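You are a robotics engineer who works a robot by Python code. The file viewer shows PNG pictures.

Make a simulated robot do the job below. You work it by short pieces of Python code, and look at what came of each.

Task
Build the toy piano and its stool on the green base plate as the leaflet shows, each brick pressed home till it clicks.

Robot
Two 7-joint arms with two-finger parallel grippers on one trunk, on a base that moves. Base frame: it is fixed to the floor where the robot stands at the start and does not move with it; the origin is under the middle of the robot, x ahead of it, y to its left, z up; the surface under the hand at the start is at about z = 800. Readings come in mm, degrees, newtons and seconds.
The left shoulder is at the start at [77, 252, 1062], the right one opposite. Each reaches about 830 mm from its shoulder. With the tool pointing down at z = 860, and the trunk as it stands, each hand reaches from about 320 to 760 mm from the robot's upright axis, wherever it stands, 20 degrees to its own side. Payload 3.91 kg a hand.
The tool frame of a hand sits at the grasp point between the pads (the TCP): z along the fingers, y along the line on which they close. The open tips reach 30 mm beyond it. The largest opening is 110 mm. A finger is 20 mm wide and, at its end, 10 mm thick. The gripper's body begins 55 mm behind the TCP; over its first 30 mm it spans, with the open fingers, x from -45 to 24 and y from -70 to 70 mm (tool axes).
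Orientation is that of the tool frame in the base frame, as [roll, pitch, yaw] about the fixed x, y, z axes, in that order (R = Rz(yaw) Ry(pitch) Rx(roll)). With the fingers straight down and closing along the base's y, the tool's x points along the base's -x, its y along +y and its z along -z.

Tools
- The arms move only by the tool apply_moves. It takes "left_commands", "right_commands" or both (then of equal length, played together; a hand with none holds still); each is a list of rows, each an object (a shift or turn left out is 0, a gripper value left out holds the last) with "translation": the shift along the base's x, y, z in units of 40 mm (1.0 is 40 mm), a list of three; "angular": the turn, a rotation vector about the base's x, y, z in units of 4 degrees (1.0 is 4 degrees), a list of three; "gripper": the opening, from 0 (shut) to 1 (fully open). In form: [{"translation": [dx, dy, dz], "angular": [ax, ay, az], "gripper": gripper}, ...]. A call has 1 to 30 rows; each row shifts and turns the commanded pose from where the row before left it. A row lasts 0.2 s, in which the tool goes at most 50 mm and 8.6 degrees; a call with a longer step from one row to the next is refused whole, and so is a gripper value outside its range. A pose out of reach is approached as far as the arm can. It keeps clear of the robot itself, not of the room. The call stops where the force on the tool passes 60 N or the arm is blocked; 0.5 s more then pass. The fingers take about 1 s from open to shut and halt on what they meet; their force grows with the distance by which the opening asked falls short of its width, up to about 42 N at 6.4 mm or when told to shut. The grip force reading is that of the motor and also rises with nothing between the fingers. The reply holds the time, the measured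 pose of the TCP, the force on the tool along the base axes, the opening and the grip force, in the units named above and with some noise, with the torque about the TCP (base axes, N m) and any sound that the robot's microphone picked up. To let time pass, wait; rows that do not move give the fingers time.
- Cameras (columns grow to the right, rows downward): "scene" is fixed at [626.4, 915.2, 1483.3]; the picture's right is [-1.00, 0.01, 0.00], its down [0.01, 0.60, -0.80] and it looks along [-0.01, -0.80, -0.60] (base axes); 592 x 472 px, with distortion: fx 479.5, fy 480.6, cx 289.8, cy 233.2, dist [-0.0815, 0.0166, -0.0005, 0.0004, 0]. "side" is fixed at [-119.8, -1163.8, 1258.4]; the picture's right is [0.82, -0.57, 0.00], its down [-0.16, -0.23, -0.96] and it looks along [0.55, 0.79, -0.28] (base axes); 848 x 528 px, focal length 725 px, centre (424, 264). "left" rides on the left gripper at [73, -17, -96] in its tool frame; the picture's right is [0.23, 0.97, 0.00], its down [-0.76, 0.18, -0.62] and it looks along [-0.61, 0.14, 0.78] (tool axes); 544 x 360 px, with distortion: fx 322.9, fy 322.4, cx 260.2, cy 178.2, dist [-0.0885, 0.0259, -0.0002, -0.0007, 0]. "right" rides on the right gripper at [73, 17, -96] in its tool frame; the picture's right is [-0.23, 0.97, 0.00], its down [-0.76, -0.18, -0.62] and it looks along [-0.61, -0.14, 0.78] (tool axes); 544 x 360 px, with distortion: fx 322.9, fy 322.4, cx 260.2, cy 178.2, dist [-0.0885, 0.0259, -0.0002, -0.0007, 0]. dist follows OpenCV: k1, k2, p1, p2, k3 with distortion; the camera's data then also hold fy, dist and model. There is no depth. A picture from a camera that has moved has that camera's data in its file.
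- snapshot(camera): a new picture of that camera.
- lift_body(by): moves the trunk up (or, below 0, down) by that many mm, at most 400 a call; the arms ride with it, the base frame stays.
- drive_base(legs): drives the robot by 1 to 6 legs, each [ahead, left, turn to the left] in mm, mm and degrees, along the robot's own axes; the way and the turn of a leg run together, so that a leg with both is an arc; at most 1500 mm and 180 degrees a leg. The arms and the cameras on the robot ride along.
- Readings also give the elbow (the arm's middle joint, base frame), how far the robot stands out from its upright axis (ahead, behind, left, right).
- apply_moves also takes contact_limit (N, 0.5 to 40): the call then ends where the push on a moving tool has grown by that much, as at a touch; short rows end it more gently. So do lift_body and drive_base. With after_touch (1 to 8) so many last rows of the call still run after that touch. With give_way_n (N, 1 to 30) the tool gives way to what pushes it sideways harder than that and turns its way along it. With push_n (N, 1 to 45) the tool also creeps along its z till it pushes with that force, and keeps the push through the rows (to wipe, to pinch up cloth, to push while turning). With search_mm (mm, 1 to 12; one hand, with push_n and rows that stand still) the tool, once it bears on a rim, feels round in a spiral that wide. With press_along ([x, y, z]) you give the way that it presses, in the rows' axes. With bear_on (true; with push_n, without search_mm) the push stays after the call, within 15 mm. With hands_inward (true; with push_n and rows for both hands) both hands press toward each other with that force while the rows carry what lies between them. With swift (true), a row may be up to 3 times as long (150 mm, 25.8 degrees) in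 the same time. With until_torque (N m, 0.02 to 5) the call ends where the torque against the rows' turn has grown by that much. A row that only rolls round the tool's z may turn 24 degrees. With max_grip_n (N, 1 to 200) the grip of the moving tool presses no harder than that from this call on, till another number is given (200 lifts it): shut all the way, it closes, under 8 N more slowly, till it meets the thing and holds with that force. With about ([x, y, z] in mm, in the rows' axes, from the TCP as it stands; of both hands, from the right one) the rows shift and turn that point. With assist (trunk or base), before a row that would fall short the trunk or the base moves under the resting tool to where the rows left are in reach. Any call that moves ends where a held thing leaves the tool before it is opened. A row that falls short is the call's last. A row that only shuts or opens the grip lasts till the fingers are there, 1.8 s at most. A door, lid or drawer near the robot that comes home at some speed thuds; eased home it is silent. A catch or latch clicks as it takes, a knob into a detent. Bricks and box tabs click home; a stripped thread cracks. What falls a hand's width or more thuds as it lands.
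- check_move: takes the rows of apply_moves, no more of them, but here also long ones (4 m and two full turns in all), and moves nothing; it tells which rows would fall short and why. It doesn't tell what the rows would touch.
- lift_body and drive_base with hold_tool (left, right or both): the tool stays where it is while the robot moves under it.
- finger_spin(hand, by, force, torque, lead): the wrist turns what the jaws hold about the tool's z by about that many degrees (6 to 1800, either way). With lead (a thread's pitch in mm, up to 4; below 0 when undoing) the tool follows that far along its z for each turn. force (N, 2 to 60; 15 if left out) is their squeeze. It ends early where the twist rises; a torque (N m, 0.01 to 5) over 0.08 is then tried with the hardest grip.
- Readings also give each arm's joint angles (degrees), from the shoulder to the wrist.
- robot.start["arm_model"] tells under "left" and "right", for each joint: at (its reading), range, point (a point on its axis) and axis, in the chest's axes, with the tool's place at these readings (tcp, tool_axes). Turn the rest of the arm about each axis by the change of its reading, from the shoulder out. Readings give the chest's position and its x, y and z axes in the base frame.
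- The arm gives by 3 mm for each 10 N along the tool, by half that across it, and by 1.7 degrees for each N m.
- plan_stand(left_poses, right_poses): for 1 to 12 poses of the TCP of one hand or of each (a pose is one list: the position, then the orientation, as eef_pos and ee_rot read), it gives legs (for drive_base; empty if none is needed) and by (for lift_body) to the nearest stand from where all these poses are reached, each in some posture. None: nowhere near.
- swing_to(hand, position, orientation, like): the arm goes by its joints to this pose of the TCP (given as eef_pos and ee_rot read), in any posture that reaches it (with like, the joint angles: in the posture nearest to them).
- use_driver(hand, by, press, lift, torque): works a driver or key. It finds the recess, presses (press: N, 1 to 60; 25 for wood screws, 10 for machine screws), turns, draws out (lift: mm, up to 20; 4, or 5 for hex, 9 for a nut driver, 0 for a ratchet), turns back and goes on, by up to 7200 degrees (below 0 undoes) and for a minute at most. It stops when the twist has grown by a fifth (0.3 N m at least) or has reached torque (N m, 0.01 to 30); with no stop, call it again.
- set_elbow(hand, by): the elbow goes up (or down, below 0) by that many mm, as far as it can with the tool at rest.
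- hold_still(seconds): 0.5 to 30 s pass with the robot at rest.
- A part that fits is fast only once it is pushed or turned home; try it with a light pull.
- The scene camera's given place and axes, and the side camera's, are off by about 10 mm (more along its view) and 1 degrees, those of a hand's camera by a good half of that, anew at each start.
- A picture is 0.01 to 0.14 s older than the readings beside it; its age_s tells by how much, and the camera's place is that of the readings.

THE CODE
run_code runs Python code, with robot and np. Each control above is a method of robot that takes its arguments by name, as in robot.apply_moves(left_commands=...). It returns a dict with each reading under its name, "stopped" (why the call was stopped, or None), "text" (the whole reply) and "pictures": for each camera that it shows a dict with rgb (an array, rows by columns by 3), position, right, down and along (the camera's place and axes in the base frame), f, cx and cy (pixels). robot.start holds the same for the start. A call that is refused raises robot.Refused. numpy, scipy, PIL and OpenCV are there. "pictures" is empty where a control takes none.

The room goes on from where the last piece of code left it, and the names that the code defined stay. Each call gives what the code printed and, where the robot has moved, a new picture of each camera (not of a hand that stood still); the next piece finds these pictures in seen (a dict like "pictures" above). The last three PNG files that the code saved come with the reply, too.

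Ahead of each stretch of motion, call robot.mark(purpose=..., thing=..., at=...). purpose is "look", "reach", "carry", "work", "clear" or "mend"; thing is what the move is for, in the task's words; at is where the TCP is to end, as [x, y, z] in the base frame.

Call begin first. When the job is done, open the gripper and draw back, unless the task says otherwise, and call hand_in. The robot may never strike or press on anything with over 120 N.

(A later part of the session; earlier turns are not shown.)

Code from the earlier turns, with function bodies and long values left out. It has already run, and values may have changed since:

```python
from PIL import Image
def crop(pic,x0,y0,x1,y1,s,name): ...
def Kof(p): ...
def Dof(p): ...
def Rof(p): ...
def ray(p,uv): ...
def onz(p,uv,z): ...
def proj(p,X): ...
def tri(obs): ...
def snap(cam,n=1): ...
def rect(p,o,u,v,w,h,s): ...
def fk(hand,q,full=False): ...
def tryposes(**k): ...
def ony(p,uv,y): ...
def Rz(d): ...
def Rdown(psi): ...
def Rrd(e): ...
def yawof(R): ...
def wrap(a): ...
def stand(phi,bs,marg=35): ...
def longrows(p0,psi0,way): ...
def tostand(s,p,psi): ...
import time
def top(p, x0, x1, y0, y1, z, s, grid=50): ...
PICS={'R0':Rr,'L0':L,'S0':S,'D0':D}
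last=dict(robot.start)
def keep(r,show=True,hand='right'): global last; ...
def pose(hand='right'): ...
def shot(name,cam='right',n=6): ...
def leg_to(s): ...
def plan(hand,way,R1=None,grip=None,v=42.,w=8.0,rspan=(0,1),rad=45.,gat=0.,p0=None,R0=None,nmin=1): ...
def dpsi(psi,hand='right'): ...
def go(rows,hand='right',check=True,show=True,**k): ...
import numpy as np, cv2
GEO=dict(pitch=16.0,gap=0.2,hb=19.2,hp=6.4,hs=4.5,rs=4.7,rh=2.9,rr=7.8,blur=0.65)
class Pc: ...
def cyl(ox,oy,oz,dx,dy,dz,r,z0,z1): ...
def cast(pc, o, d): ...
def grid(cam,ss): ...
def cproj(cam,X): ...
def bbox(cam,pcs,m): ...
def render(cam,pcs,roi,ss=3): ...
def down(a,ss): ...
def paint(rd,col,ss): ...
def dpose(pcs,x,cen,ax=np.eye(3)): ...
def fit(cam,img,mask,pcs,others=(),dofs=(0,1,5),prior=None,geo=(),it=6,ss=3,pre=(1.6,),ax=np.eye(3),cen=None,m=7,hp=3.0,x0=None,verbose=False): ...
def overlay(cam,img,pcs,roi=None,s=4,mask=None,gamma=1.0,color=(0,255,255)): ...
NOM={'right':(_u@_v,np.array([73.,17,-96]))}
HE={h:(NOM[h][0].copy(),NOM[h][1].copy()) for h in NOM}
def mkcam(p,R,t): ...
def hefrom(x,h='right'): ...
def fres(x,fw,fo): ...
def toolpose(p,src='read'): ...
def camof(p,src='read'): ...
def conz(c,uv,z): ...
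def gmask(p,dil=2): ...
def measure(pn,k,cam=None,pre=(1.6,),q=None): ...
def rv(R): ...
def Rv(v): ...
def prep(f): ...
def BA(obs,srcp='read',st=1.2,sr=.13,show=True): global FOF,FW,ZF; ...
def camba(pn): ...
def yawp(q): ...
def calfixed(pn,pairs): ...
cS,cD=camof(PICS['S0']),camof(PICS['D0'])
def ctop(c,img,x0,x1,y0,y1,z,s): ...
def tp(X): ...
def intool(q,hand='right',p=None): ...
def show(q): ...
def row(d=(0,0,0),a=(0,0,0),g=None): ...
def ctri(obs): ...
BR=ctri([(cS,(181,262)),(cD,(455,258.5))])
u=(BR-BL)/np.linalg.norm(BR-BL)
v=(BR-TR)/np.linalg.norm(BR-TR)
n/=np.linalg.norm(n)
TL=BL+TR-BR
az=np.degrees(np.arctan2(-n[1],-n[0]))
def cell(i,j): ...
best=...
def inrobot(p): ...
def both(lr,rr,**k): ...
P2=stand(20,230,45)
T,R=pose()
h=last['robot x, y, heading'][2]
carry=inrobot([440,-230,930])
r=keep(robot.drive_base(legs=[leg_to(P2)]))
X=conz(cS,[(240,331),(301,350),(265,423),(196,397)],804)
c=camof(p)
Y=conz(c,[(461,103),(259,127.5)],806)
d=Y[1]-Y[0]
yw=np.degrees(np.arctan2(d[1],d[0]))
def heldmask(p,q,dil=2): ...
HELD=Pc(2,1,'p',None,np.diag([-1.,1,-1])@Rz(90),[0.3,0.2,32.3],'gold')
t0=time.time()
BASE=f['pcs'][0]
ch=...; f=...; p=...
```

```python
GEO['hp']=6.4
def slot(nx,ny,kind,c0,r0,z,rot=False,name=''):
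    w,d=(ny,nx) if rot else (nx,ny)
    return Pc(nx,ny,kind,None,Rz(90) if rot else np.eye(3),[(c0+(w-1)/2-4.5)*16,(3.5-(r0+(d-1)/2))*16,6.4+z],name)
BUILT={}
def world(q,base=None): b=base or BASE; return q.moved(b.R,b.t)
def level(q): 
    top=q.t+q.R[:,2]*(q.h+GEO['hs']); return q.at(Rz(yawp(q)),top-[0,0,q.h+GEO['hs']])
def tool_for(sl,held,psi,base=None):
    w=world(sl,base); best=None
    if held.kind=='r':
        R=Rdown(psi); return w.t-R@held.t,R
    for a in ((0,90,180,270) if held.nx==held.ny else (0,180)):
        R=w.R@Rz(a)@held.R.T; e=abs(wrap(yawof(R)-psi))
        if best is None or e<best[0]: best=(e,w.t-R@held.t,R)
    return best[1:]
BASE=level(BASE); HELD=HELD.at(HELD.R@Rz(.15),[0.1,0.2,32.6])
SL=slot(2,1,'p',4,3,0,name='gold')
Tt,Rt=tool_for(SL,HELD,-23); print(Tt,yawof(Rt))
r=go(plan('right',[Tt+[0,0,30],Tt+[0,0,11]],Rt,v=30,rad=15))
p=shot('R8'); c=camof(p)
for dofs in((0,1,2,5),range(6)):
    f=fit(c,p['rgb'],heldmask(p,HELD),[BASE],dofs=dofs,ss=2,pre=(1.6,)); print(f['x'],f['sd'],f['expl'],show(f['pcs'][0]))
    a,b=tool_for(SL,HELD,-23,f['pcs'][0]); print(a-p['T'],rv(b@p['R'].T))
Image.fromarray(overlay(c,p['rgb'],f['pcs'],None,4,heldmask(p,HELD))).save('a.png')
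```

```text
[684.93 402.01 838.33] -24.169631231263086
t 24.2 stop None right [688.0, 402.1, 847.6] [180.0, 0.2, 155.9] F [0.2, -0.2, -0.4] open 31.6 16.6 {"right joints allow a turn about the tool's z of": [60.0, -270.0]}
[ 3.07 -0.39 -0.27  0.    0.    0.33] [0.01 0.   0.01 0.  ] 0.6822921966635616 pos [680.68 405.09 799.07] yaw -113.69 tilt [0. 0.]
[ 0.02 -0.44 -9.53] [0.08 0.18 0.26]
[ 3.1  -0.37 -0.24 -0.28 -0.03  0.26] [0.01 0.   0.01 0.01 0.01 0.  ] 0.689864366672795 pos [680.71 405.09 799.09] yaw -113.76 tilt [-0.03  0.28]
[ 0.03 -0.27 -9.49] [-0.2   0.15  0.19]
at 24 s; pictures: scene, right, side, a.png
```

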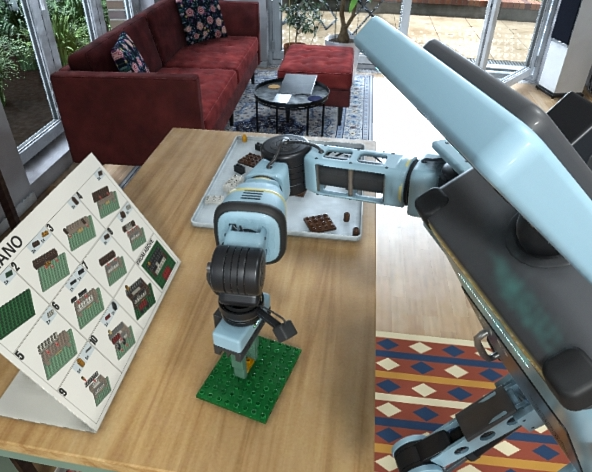

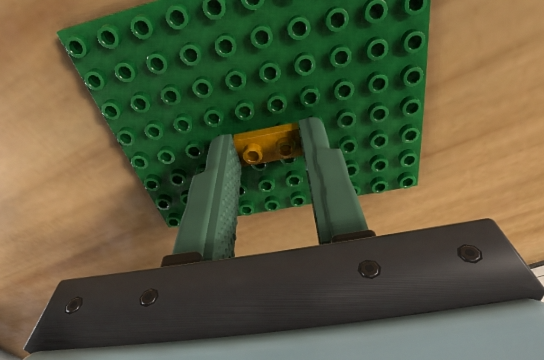

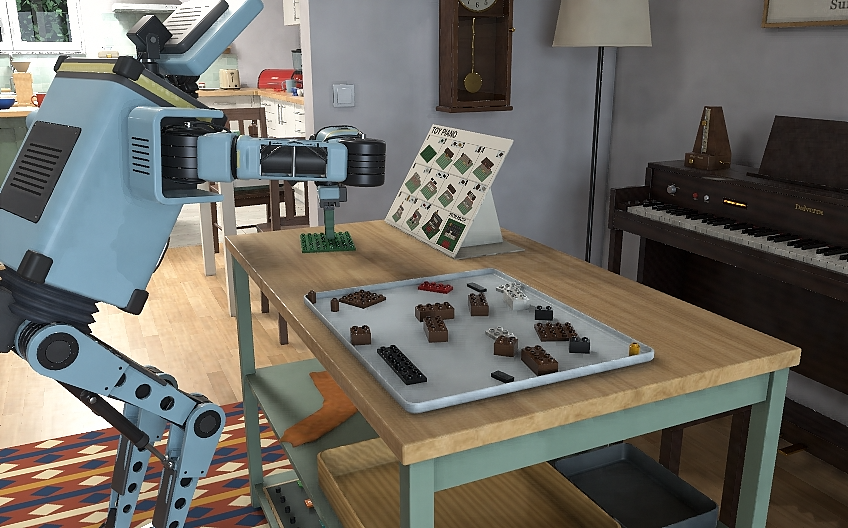

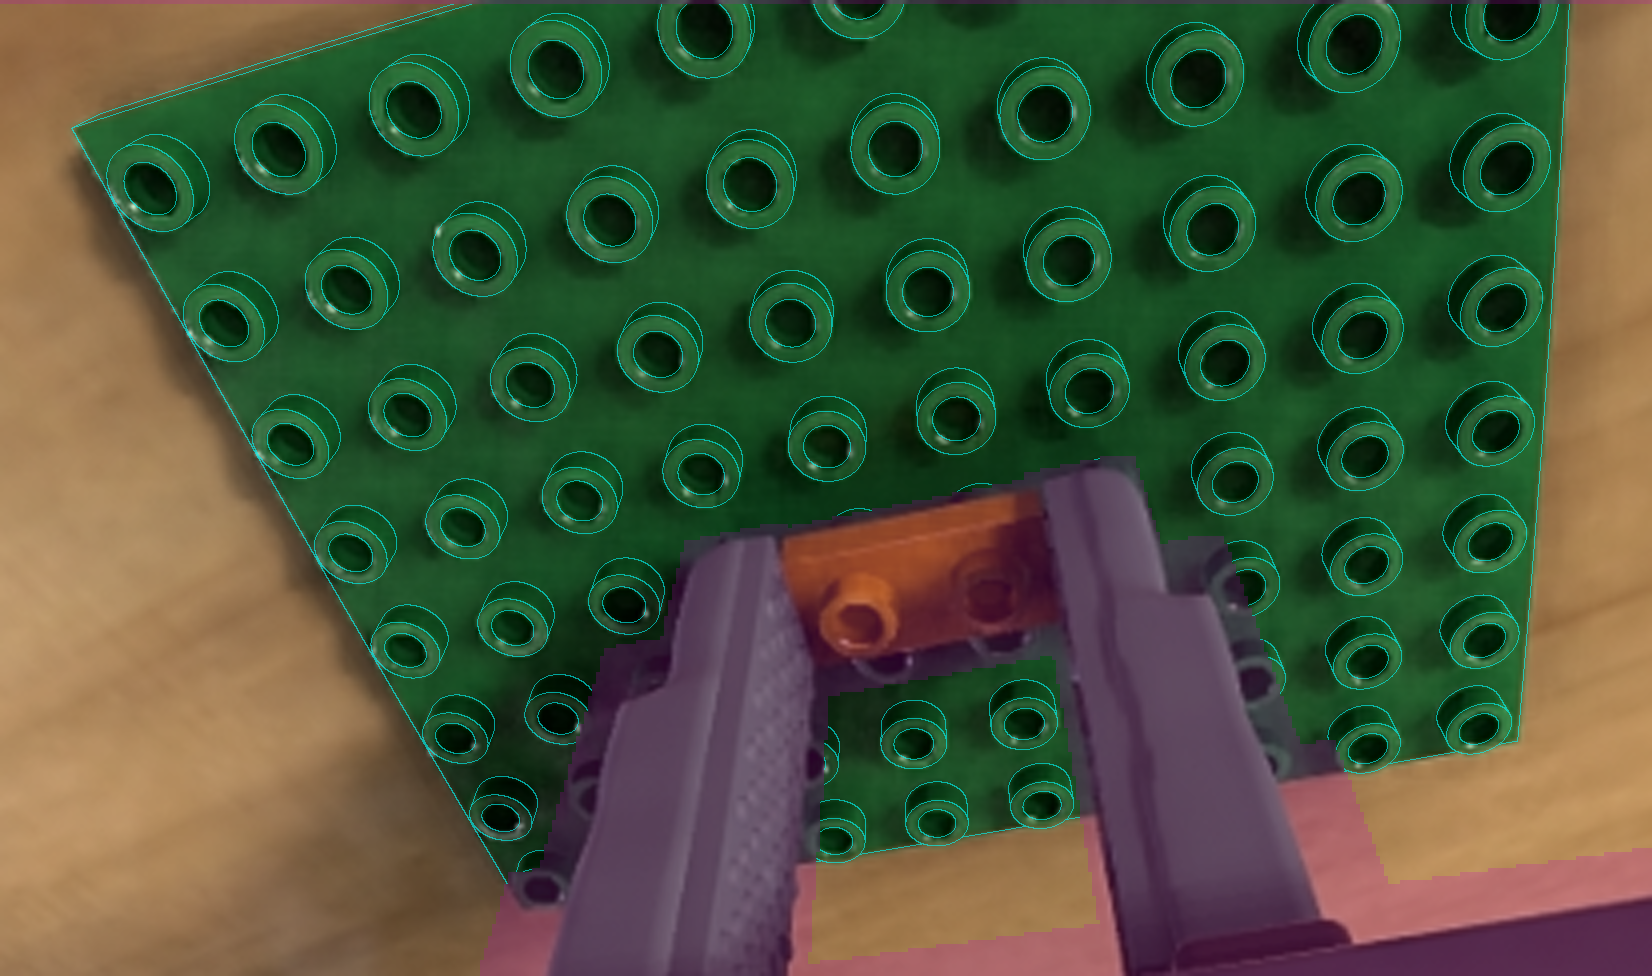

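```python
BASE=level(f['pcs'][0])
robot.mark(purpose='work',thing='gold 1x2 plate (pedals)',at=[688,402,838])
rows=[row([0.03,-0.3,-3],[0,0,.2])]+[row([0,0,-1])]*10
r=go(rows,contact_limit=6,check=False); print(r['text'])
def where(name,held=None,others=(),ov=True):
    p=shot(name); c=camof(p)
    f=fit(c,p['rgb'],heldmask(p,held),[BASE]+[world(q) for q in BUILT.values()],dofs=range(6),ss=2,pre=(1.6,),cen=BASE.t+[0,0,10],prior=[5,5,5,.5,.5,3]); b=f['pcs'][0]
    print('base',f['x'],round(f['expl'],2),show(b))
    return p,c,f,b
p,c,f,b=where('R9',HELD)
a,bb=tool_for(SL,HELD,-23,b); print(a-p['T'],rv(bb@p['R'].T))
ch=mkcam(p,*HE['right']); g=fit(ch,p['rgb'],gmask(p,1),[HELD],dofs=(0,1,2,5),pre=(),prior=[3,3,2,3,3,3]); print(g['x'],g['sd'],round(g['expl'],2))
crop(p,180,70,360,200,8,'a.png')
```

```text
t 26.9 stop stopped in row 11 (right hand): the force on the tool changed by as much as was asked; the commanded pose now lies on the row's line, as far along as the tool got right [686.7, 402.4, 841.3] [180.0, 0.2, 155.9] F [0.1, -0.3, -0.1] open 31.6 16.4 {"right joints allow a turn about the tool's z of": [70.0, -270.0], 'stopped in row 11 (right hand)': "the force on the tool changed by as much as was asked; the commanded pose now lies on the row's line, as far along as the tool got"}
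t: 26.9
left_eef_pos: [501.0, 856.7, 1019.3]
left_ee_rot: [179.9, 0.2, -158.9]
left_force: [-0.1, 0.2, -0.2]
left_moment: [-0.02, -0.03, 0.0]
left_opening: 110.0
left_grasp_force: 0.1
left_joint angles: [141.3, 69.1, -83.7, 127.0, -69.5, 105.0, -108.9]
left_elbow: [289.3, 1064.2, 1119.2]
right_eef_pos: [686.7, 402.4, 841.3]
right_ee_rot: [180.0, 0.2, 155.9]
right_force: [0.1, -0.3, -0.1]
right_moment: [-0.04, 0.01, 0.05]
right_opening: 31.6
right_grasp_force: 16.4
right_joint angles: [117.0, 41.8, -90.5, 111.9, 85.1, -87.9, 105.3]
right_elbow: [609.5, 104.1, 1045.2]
right joints allow a turn about the tool's z of: [70.0, -270.0]
trunk travel left (down, up): [-331.0, 184.0]
robot x, y, heading: [186.4, 477.0, 10.9]
stands out: [527.0, 310.0, 620.0, 514.0]
chest position: [245.4, 491.9, 1079.0]
chest axes: [[0.8331, 0.1626, -0.5287], [-0.1916, 0.9815, 0.0], [0.5189, 0.1013, 0.8488]]
stopped in row 11 (right hand): the force on the tool changed by as much as was asked; the commanded pose now lies on the row's line, as far along as the tool got
base [-1.05  0.44  0.43 -0.23 -0.04 -0.08] 0.7 pos [679.67 405.54 799.52] yaw -113.83 tilt [-0.04  0.23]
[ 0.27 -0.16 -2.76] [-0.15  0.14  0.12]
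[ 0.24  0.09 -0.29  0.    0.    0.56] [0.15 0.07 0.22 0.21] 0.4
at 27 s; pictures: scene, right, side, a.png
```

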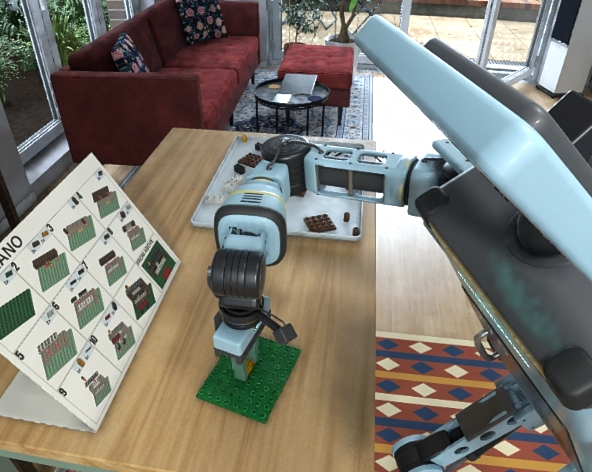

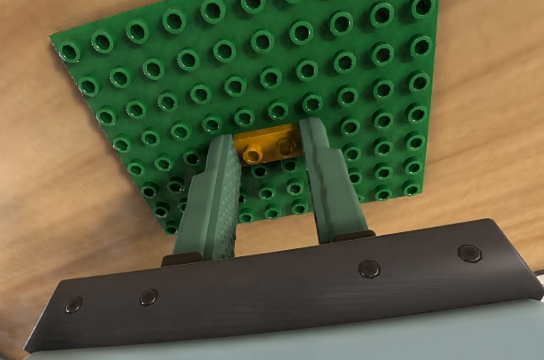

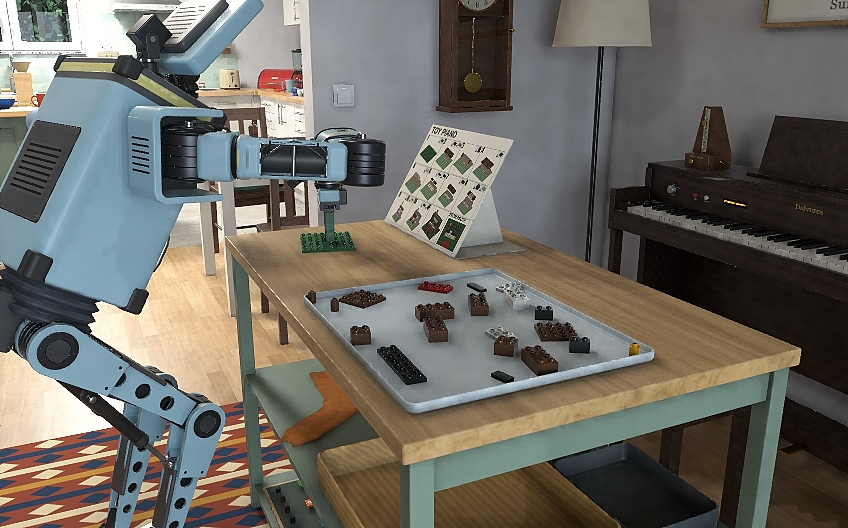

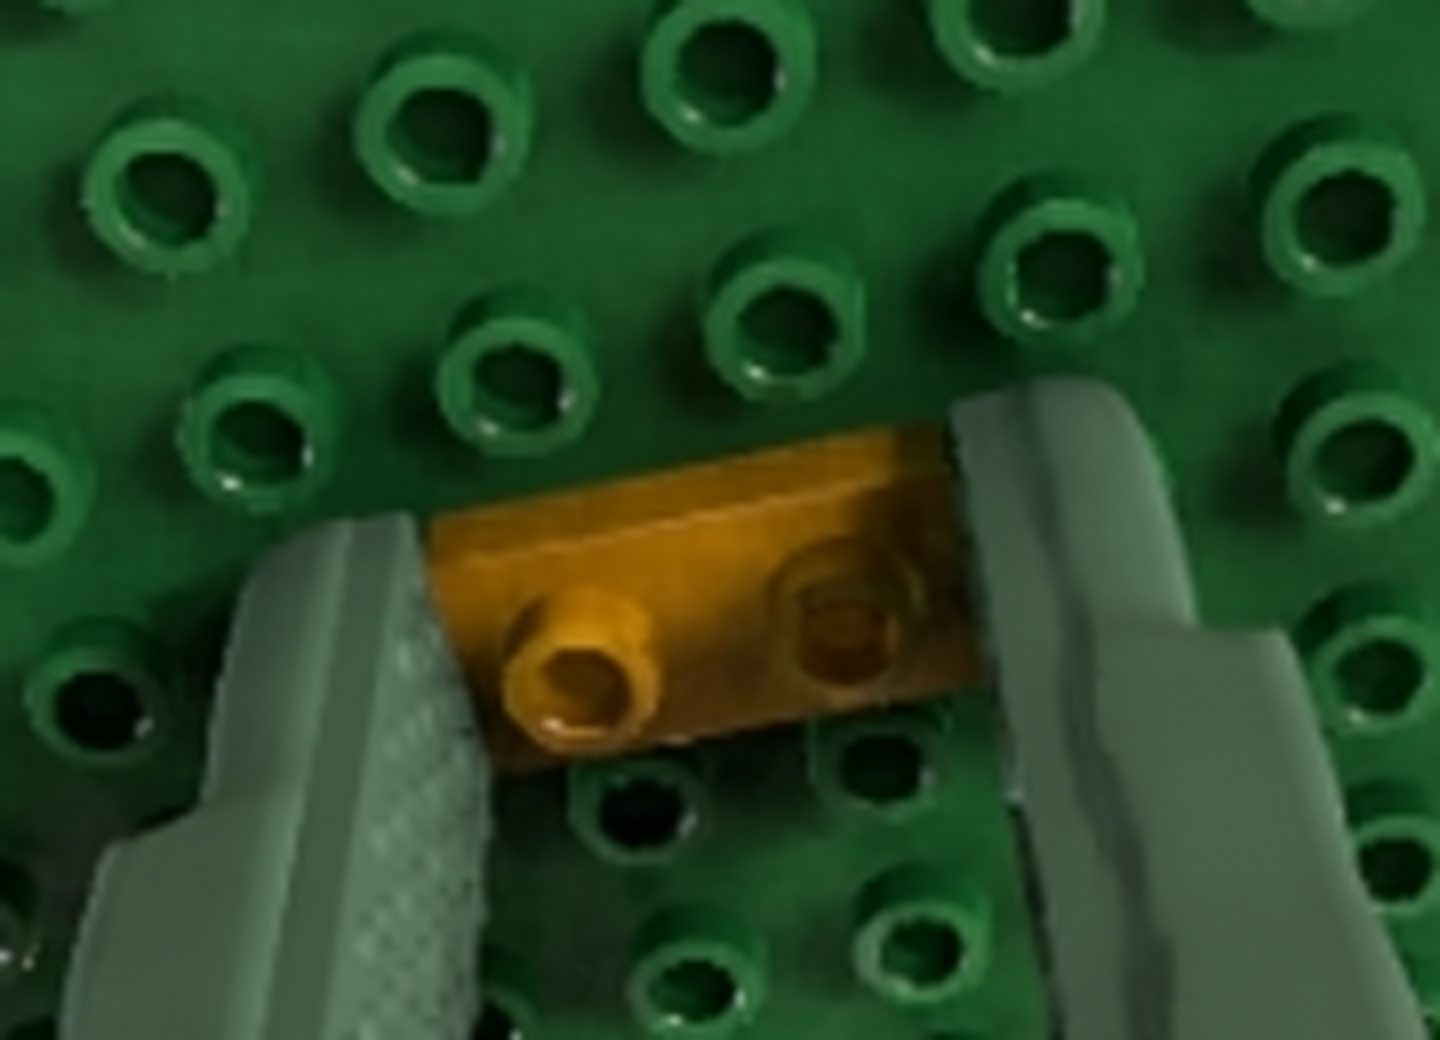

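```python
r=go([row()]*4,push_n=14,check=False); print(r['text'])
p,c,f,b=where('R10',HELD)
a,bb=tool_for(SL,HELD,-23,b); print(a-p['T'],rv(bb@p['R'].T))
ch=mkcam(p,*HE['right']); g=fit(ch,p['rgb'],gmask(p,1),[HELD],dofs=(0,1,2,5),pre=(),prior=[3,3,2,3,3,3]); print(g['x'],g['sd'],round(g['expl'],2))
crop(p,180,70,360,200,8,'a.png')
```

```text
t 27.9 stop None right [686.7, 402.4, 841.2] [180.0, 0.3, 155.9] F [-1.3, -1.4, 12.8] open 31.6 16.8 {'left_mean force': [-0.19, 0.0, 0.08], 'right_mean force': [-0.75, -1.75, 12.48], "right joints allow a turn about the tool's z of": [70.0, -270.0]}
t: 27.9
left_eef_pos: [500.7, 856.3, 1018.1]
left_ee_rot: [179.9, 0.2, -158.9]
left_force: [0.2, 0.1, -0.8]
left_mean force: [-0.19, 0.0, 0.08]
left_moment: [0.05, -0.04, -0.02]
left_opening: 110.0
left_grasp_force: 0.1
left_joint angles: [141.3, 69.1, -83.7, 127.0, -69.5, 105.0, -109.0]
left_elbow: [289.3, 1064.2, 1119.2]
right_eef_pos: [686.7, 402.4, 841.2]
right_ee_rot: [180.0, 0.3, 155.9]
right_force: [-1.3, -1.4, 12.8]
right_mean force: [-0.75, -1.75, 12.48]
right_moment: [-0.06, 0.06, 0.01]
right_opening: 31.6
right_grasp_force: 16.8
right_joint angles: [116.9, 41.8, -90.4, 111.8, 84.9, -88.0, 105.3]
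right_elbow: [609.5, 104.1, 1045.2]
right joints allow a turn about the tool's z of: [70.0, -270.0]
trunk travel left (down, up): [-331.0, 184.0]
robot x, y, heading: [186.4, 477.0, 10.9]
stands out: [527.0, 311.0, 620.0, 514.0]
chest position: [244.1, 492.9, 1077.2]
chest axes: [[0.8335, 0.1626, -0.5281], [-0.1915, 0.9815, -0.0001], [0.5183, 0.1012, 0.8492]]
base [-1.01  0.41  0.37 -0.24 -0.01 -0.08] 0.7 pos [679.7  405.51 799.46] yaw -113.84 tilt [-0.01  0.24]
[ 0.32 -0.18 -2.72] [-0.11  0.27  0.11]
[ 0.37  0.09 -0.47  0.    0.    0.53] [0.15 0.07 0.22 0.21] 0.41
at 28 s; pictures: scene, side, a.png
```

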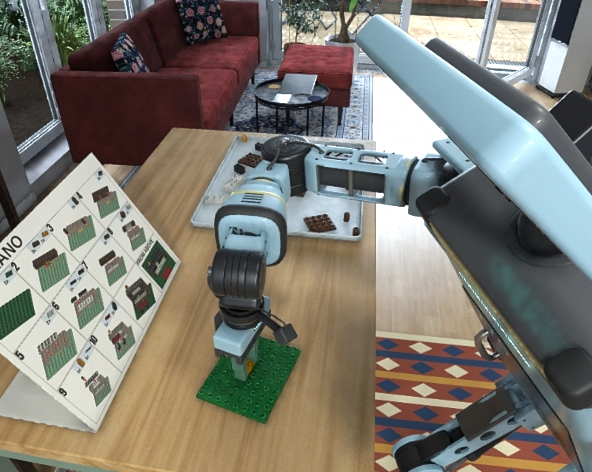

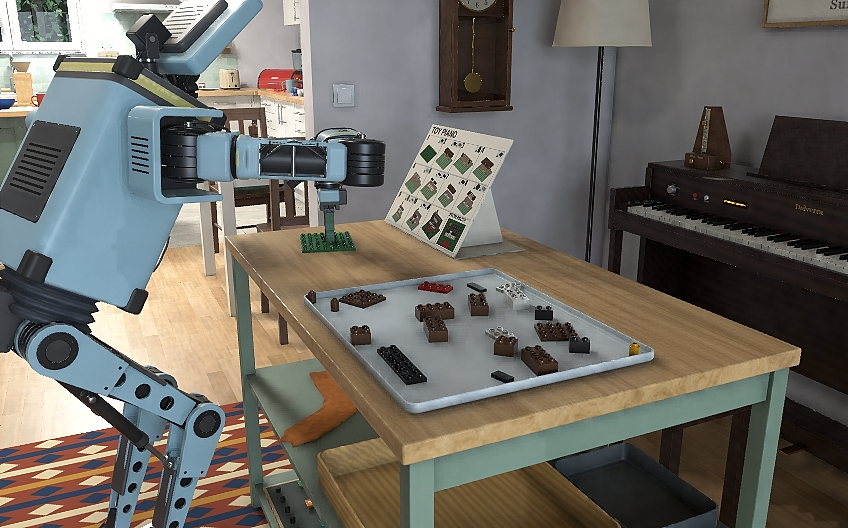

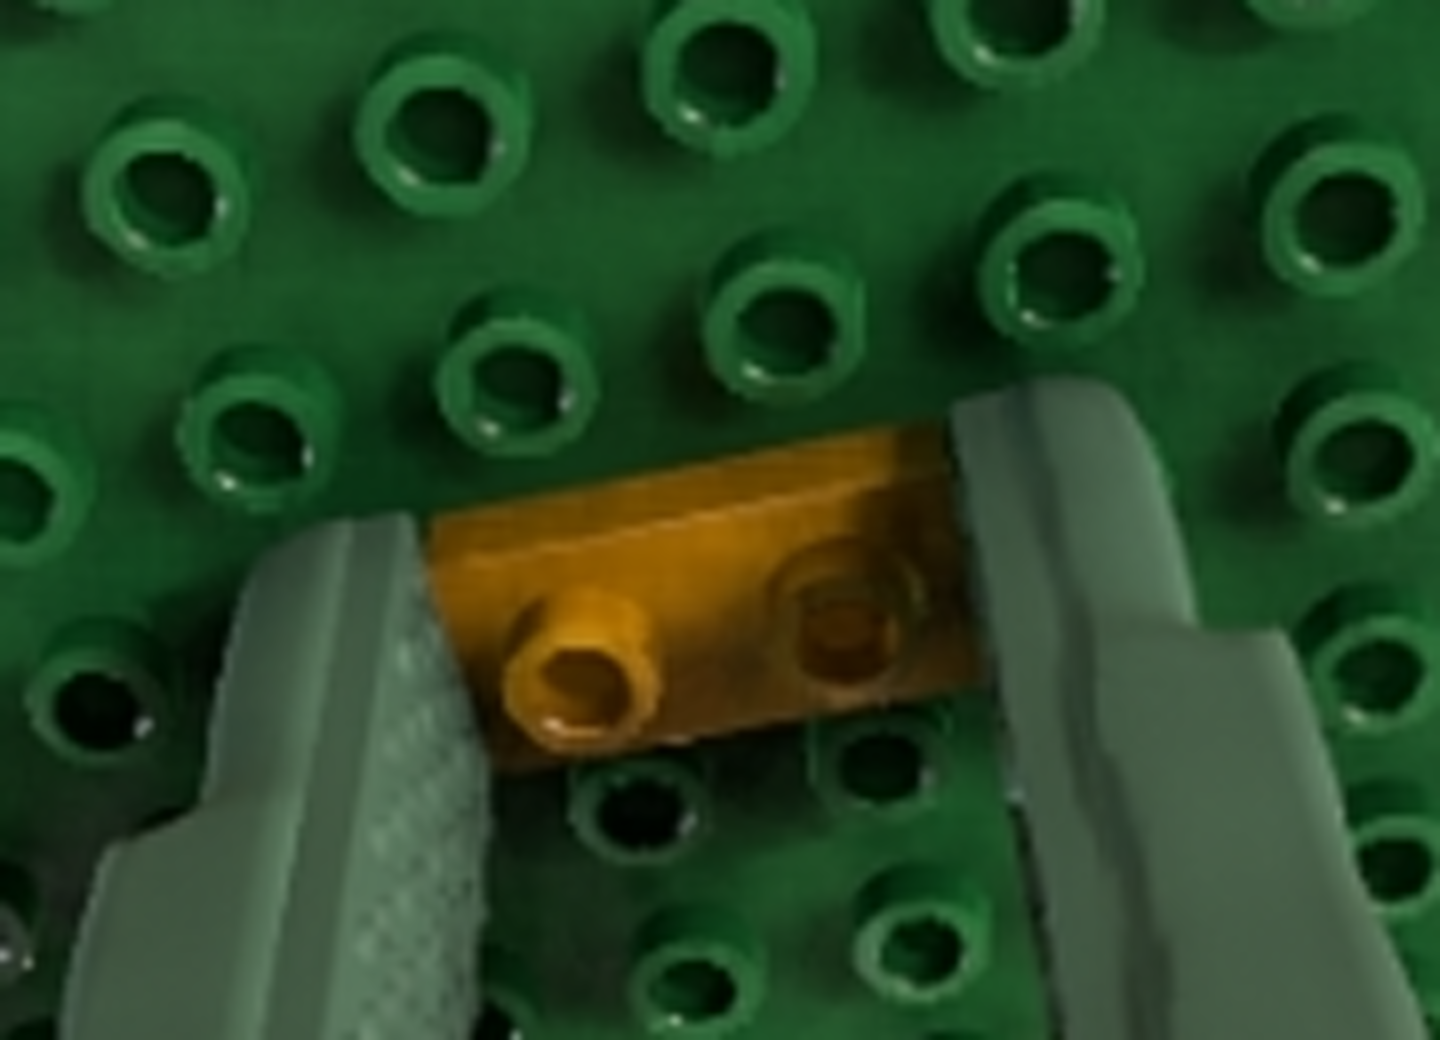

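```python
r=go([row(g=38),row([0,0,7]),row([0,0,5])],check=False)
p,c,f,b=where('R11',Pc(2,1,'p',None,HELD.R,HELD.t+[0,0,12]))
q=world(SL,b)
for dofs in((0,1,2,5),range(6)):
    g=fit(c,p['rgb'],gmask(p,1),[q],[b],dofs=dofs,pre=(1.6,),prior=[3,3,3,5,5,3],ax=b.R,x0=[0,0,2.5,0,0,0]); print(g['x'],g['sd'],round(g['expl'],2))
g=fit(c,p['rgb'],gmask(p,1),[q],[b],dofs=(2,),pre=(1.6,),ax=b.R,x0=[0,0,2.5,0,0,0]); print(g['x'],g['sd'],round(g['expl'],2))
Image.fromarray(overlay(c,p['rgb'],g['pcs']+[b],[190,60,350,180],8,gmask(p,1))).save('a.png')
```

```text
t 29.2 stop None right [686.9, 402.2, 846.3] [180.0, 0.3, 155.9] F [-0.4, 0.5, -0.1] open 38.4 0.0 {"right joints allow a turn about the tool's z of": [60.0, -270.0]}
base [-0.56  0.87 -0.39 -0.22 -0.02 -0.11] 0.68 pos [680.15 405.97 798.7 ] yaw -113.87 tilt [-0.02  0.22]
[-0.07 -0.45  2.95  0.    0.   -0.22] [0.04 0.1  0.16 0.18] 0.53
[-0.18 -0.6   3.16  1.71  1.66  0.73] [0.05 0.11 0.17 0.36 0.44 0.29] 0.54
[0.   0.   2.23 0.   0.   0.  ] [0.05] 0.52
at 29 s; pictures: scene, right, side, a.png
```

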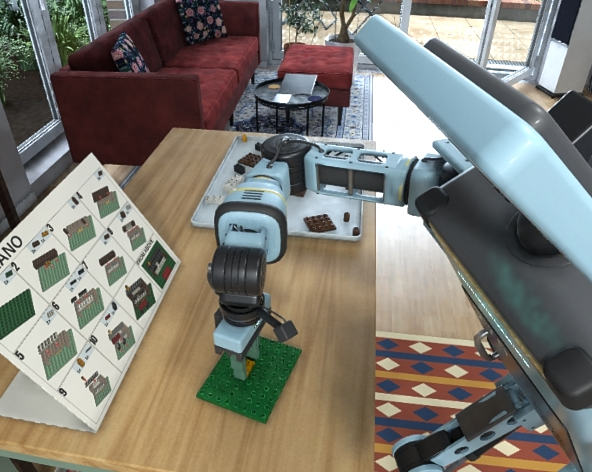

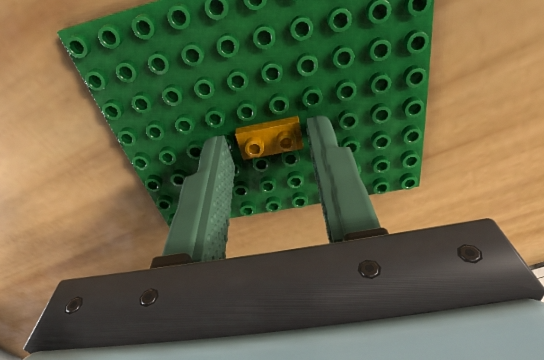

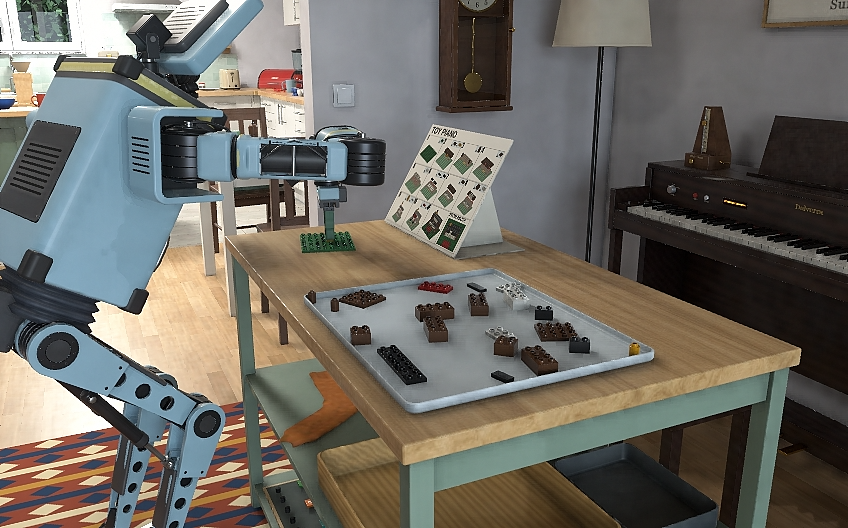

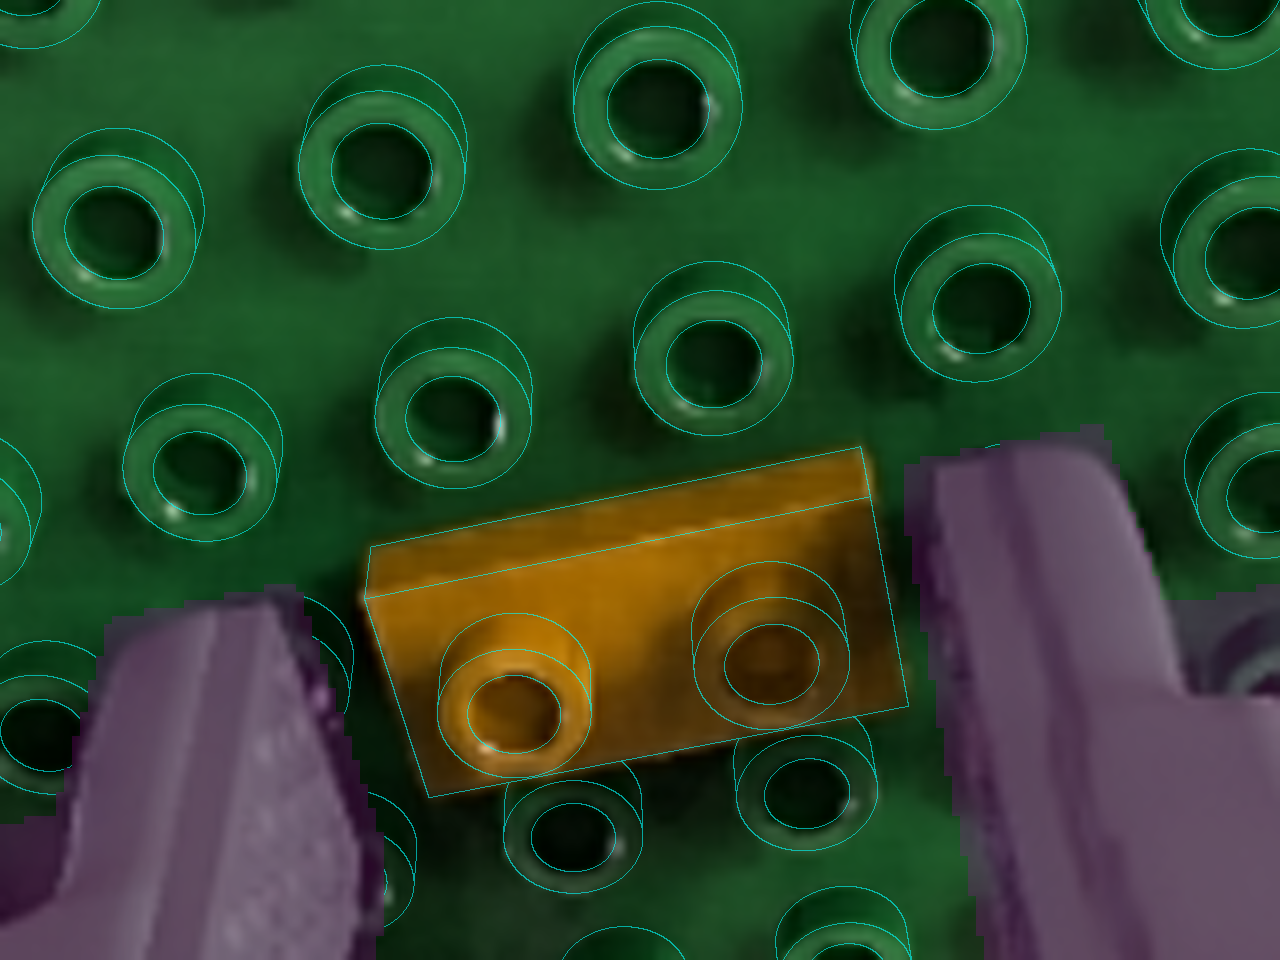

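```python
r=go([row([0,0,5.5]),row(),row(g=8)],check=False)
print(r['right_eef_pos'])
r=go([row()]*8,push_n=25,check=False); print(r['text'])
```

```text
t 31.2 stop None right [686.4, 400.5, 852.3] [179.9, 0.4, 156.0] F [-0.1, -0.6, 0.4] open 10.1 0.1 {'left_mean force': [-0.15, 0.05, -0.06], 'right_mean force': [-0.02, 0.14, -0.04], "right joints allow a turn about the tool's z of": [60.0, -270.0]}
[686.4, 400.5, 852.3]
t 33.3 stop None right [687.3, 402.5, 846.5] [180.0, 0.3, 155.9] F [-2.9, -1.4, 24.3] open 8.1 0.2 {'left_mean force': [0.01, 0.05, -0.04], 'right_mean force': [-1.81, -2.25, 19.8], "right joints allow a turn about the tool's z of": [70.0, -270.0], 'heard': 'click'}
t: 33.3
left_eef_pos: [499.6, 857.1, 1018.0]
left_ee_rot: [180.0, 0.2, -158.9]
left_force: [0.1, -0.9, -0.1]
left_mean force: [0.01, 0.05, -0.04]
left_moment: [0.0, 0.01, 0.03]
left_opening: 110.0
left_grasp_force: 0.1
left_joint angles: [141.3, 69.1, -83.7, 127.0, -69.5, 105.0, -109.0]
left_elbow: [289.3, 1064.2, 1119.2]
right_eef_pos: [687.3, 402.5, 846.5]
right_ee_rot: [180.0, 0.3, 155.9]
right_force: [-2.9, -1.4, 24.3]
right_mean force: [-1.81, -2.25, 19.8]
right_moment: [-0.02, 0.07, 0.0]
right_opening: 8.1
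right_grasp_force: 0.2
right_joint angles: [116.9, 41.7, -89.4, 111.8, 85.3, -88.9, 105.3]
right_elbow: [611.9, 102.8, 1043.4]
right joints allow a turn about the tool's z of: [70.0, -270.0]
trunk travel left (down, up): [-331.0, 184.0]
robot x, y, heading: [186.4, 477.0, 10.9]
stands out: [527.0, 311.0, 621.0, 514.0]
chest position: [242.8, 490.7, 1078.8]
chest axes: [[0.8339, 0.1625, -0.5274], [-0.1915, 0.9815, -0.0004], [0.5176, 0.1013, 0.8496]]
heard: click
at 33 s; pictures: scene, right, side
```

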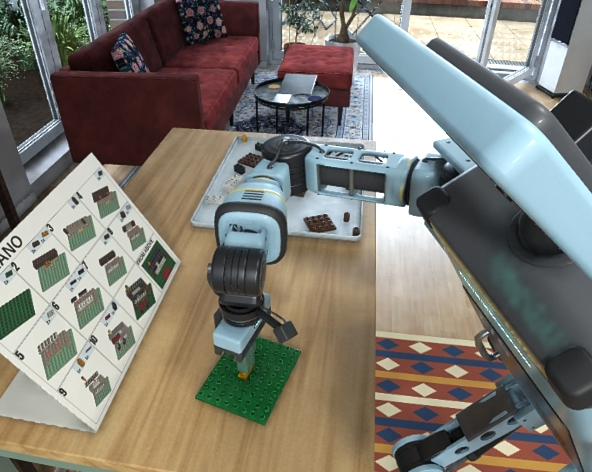

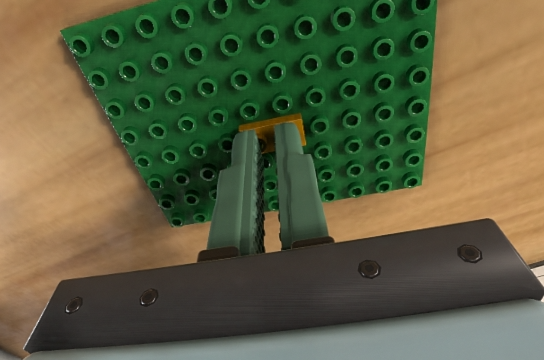

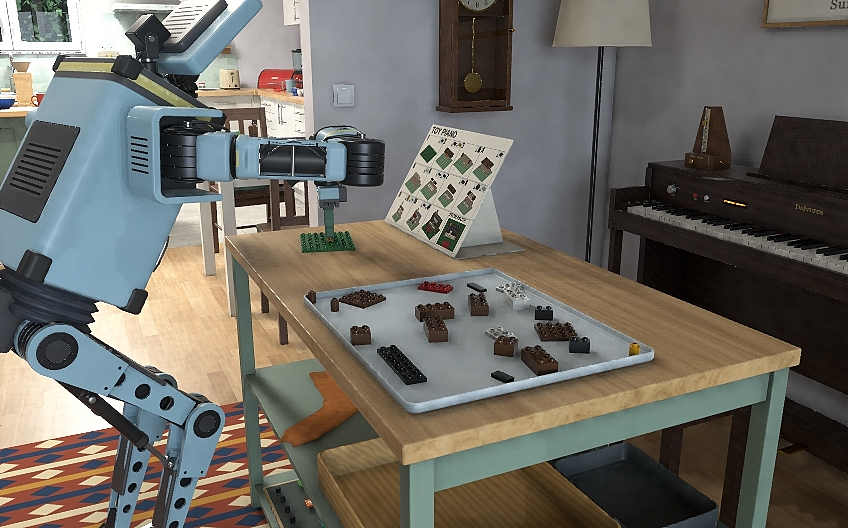

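```python
BUILT['gold']=SL
p,c,f,b=where('R12')
S1=shot('S1','scene'); 
for k in('Rfix','tfix'): S1[k]=PICS['S0'][k]
for nm in('S0','S1'):
    pp=PICS[nm]; m=np.ones(pp['rgb'].shape[:2],bool); m[:385,228:268]=False
    g=fit(camof(pp),pp['rgb'],m,[BASE],dofs=(0,1,5),pre=(2,)); print(nm,show(g['pcs'][0]),g['expl'])
Image.fromarray(overlay(c,p['rgb'],[b,world(SL,b)],[190,60,350,180],8,gmask(p,1))).save('a.png')
r_=robot.hold_still(seconds=0.5) if False else None
```

```text
base [-0.34 -0.12 -0.07  0.08  1.12 -0.14] 0.04 pos [680.17 405.03 799.02] yaw -113.89 tilt [ 1.12 -0.08]
S0 pos [676.71 403.05 799.09] yaw -113.59 tilt [0. 0.] 0.7405267029574849
S1 pos [678.69 408.34 799.09] yaw -113.67 tilt [0. 0.] 0.409610171438071
at 33 s; pictures: a.png
```

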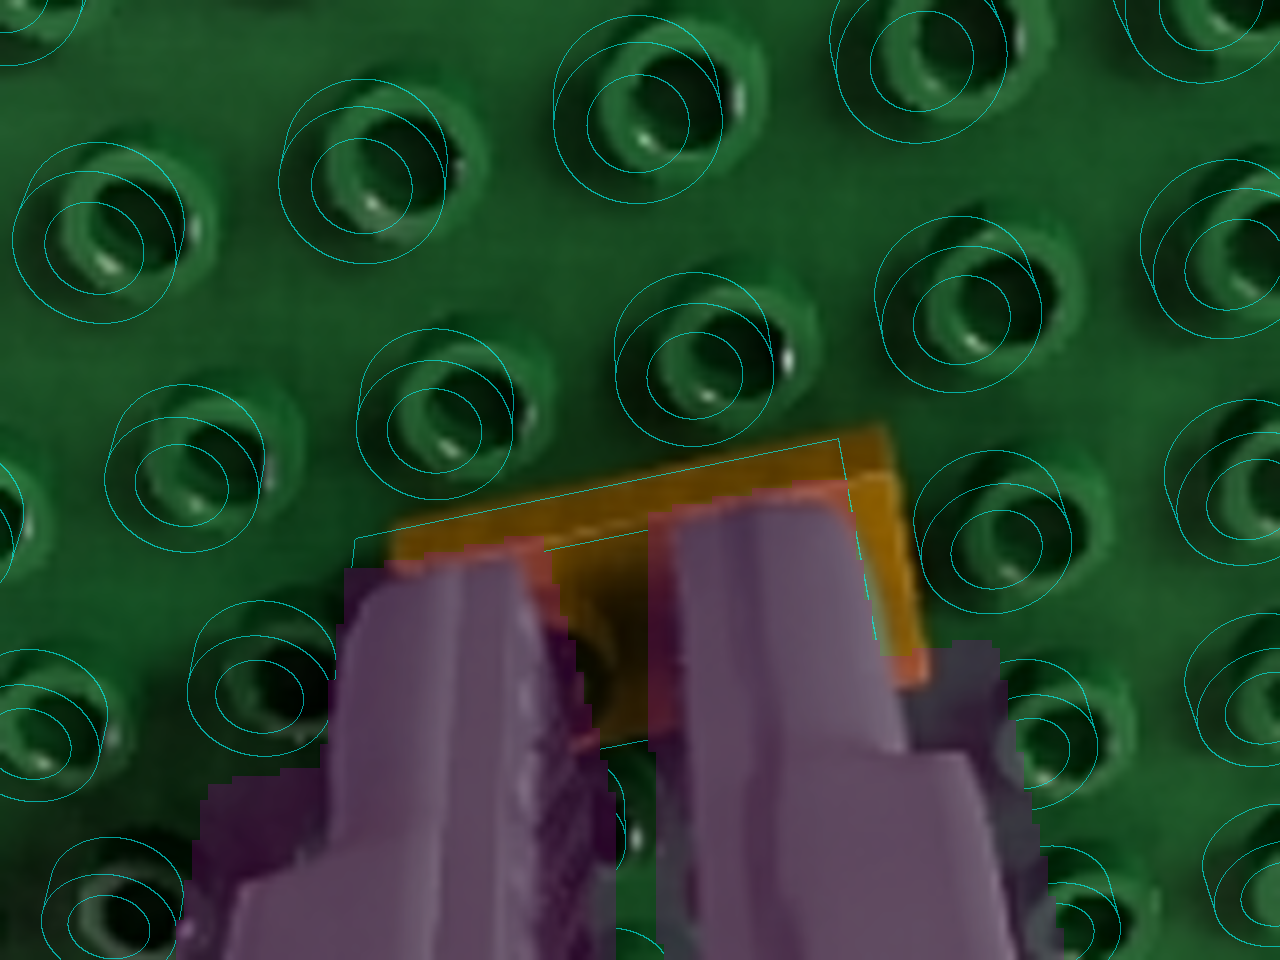

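```python
ims=[seen['right']]+[robot.snapshot(camera='right')['pictures']['right'] for i in range(3)]
for q in ims:
    print(q['position'],q['age_s'],cv2.phaseCorrelate(ims[0]['rgb'][10:110,130:400,1].astype(np.float32),q['rgb'][10:110,130:400,1].astype(np.float32)))
print(PICS['R12']['position'],PICS['R12']['r'])
p=shot('R13'); c=camof(p)
f=fit(c,p['rgb'],gmask(p),[BASE,world(SL)],dofs=(0,1,2,5),ss=2,pre=(4,2.5,1.6),prior=[5,5,1,.5,.5,1]); print(f['x'],f['expl'],show(f['pcs'][0]))
Image.fromarray(overlay(c,p['rgb'],f['pcs'],[190,60,350,180],8,gmask(p,1))).save('a.png')
```

```text
[626.4 448.  942.2] 0.026 ((8.120053962556995e-09, 0.0), 0.9999999846371971)
[626.4 448.  942.2] 0.026 ((0.006155437143178233, 0.014489977180268454), 0.9999890930034496)
[626.4 448.  942.2] 0.026 ((-0.00602367378584745, 0.01921639050821966), 1.0040465356332284)
[626.4 448.  942.2] 0.026 ((0.0030643291774197223, 0.009111095729977592), 1.0021582983511466)
[626.4 448.  942.2] {'stopped': None, 'text': 'taken', 'taken': ''}
[-0.72 -0.56  0.69  0.    0.    0.06] 0.028320586312633234 pos [679.98 404.57 799.79] yaw -113.69 tilt [0. 0.]
at 33 s; pictures: a.png
```

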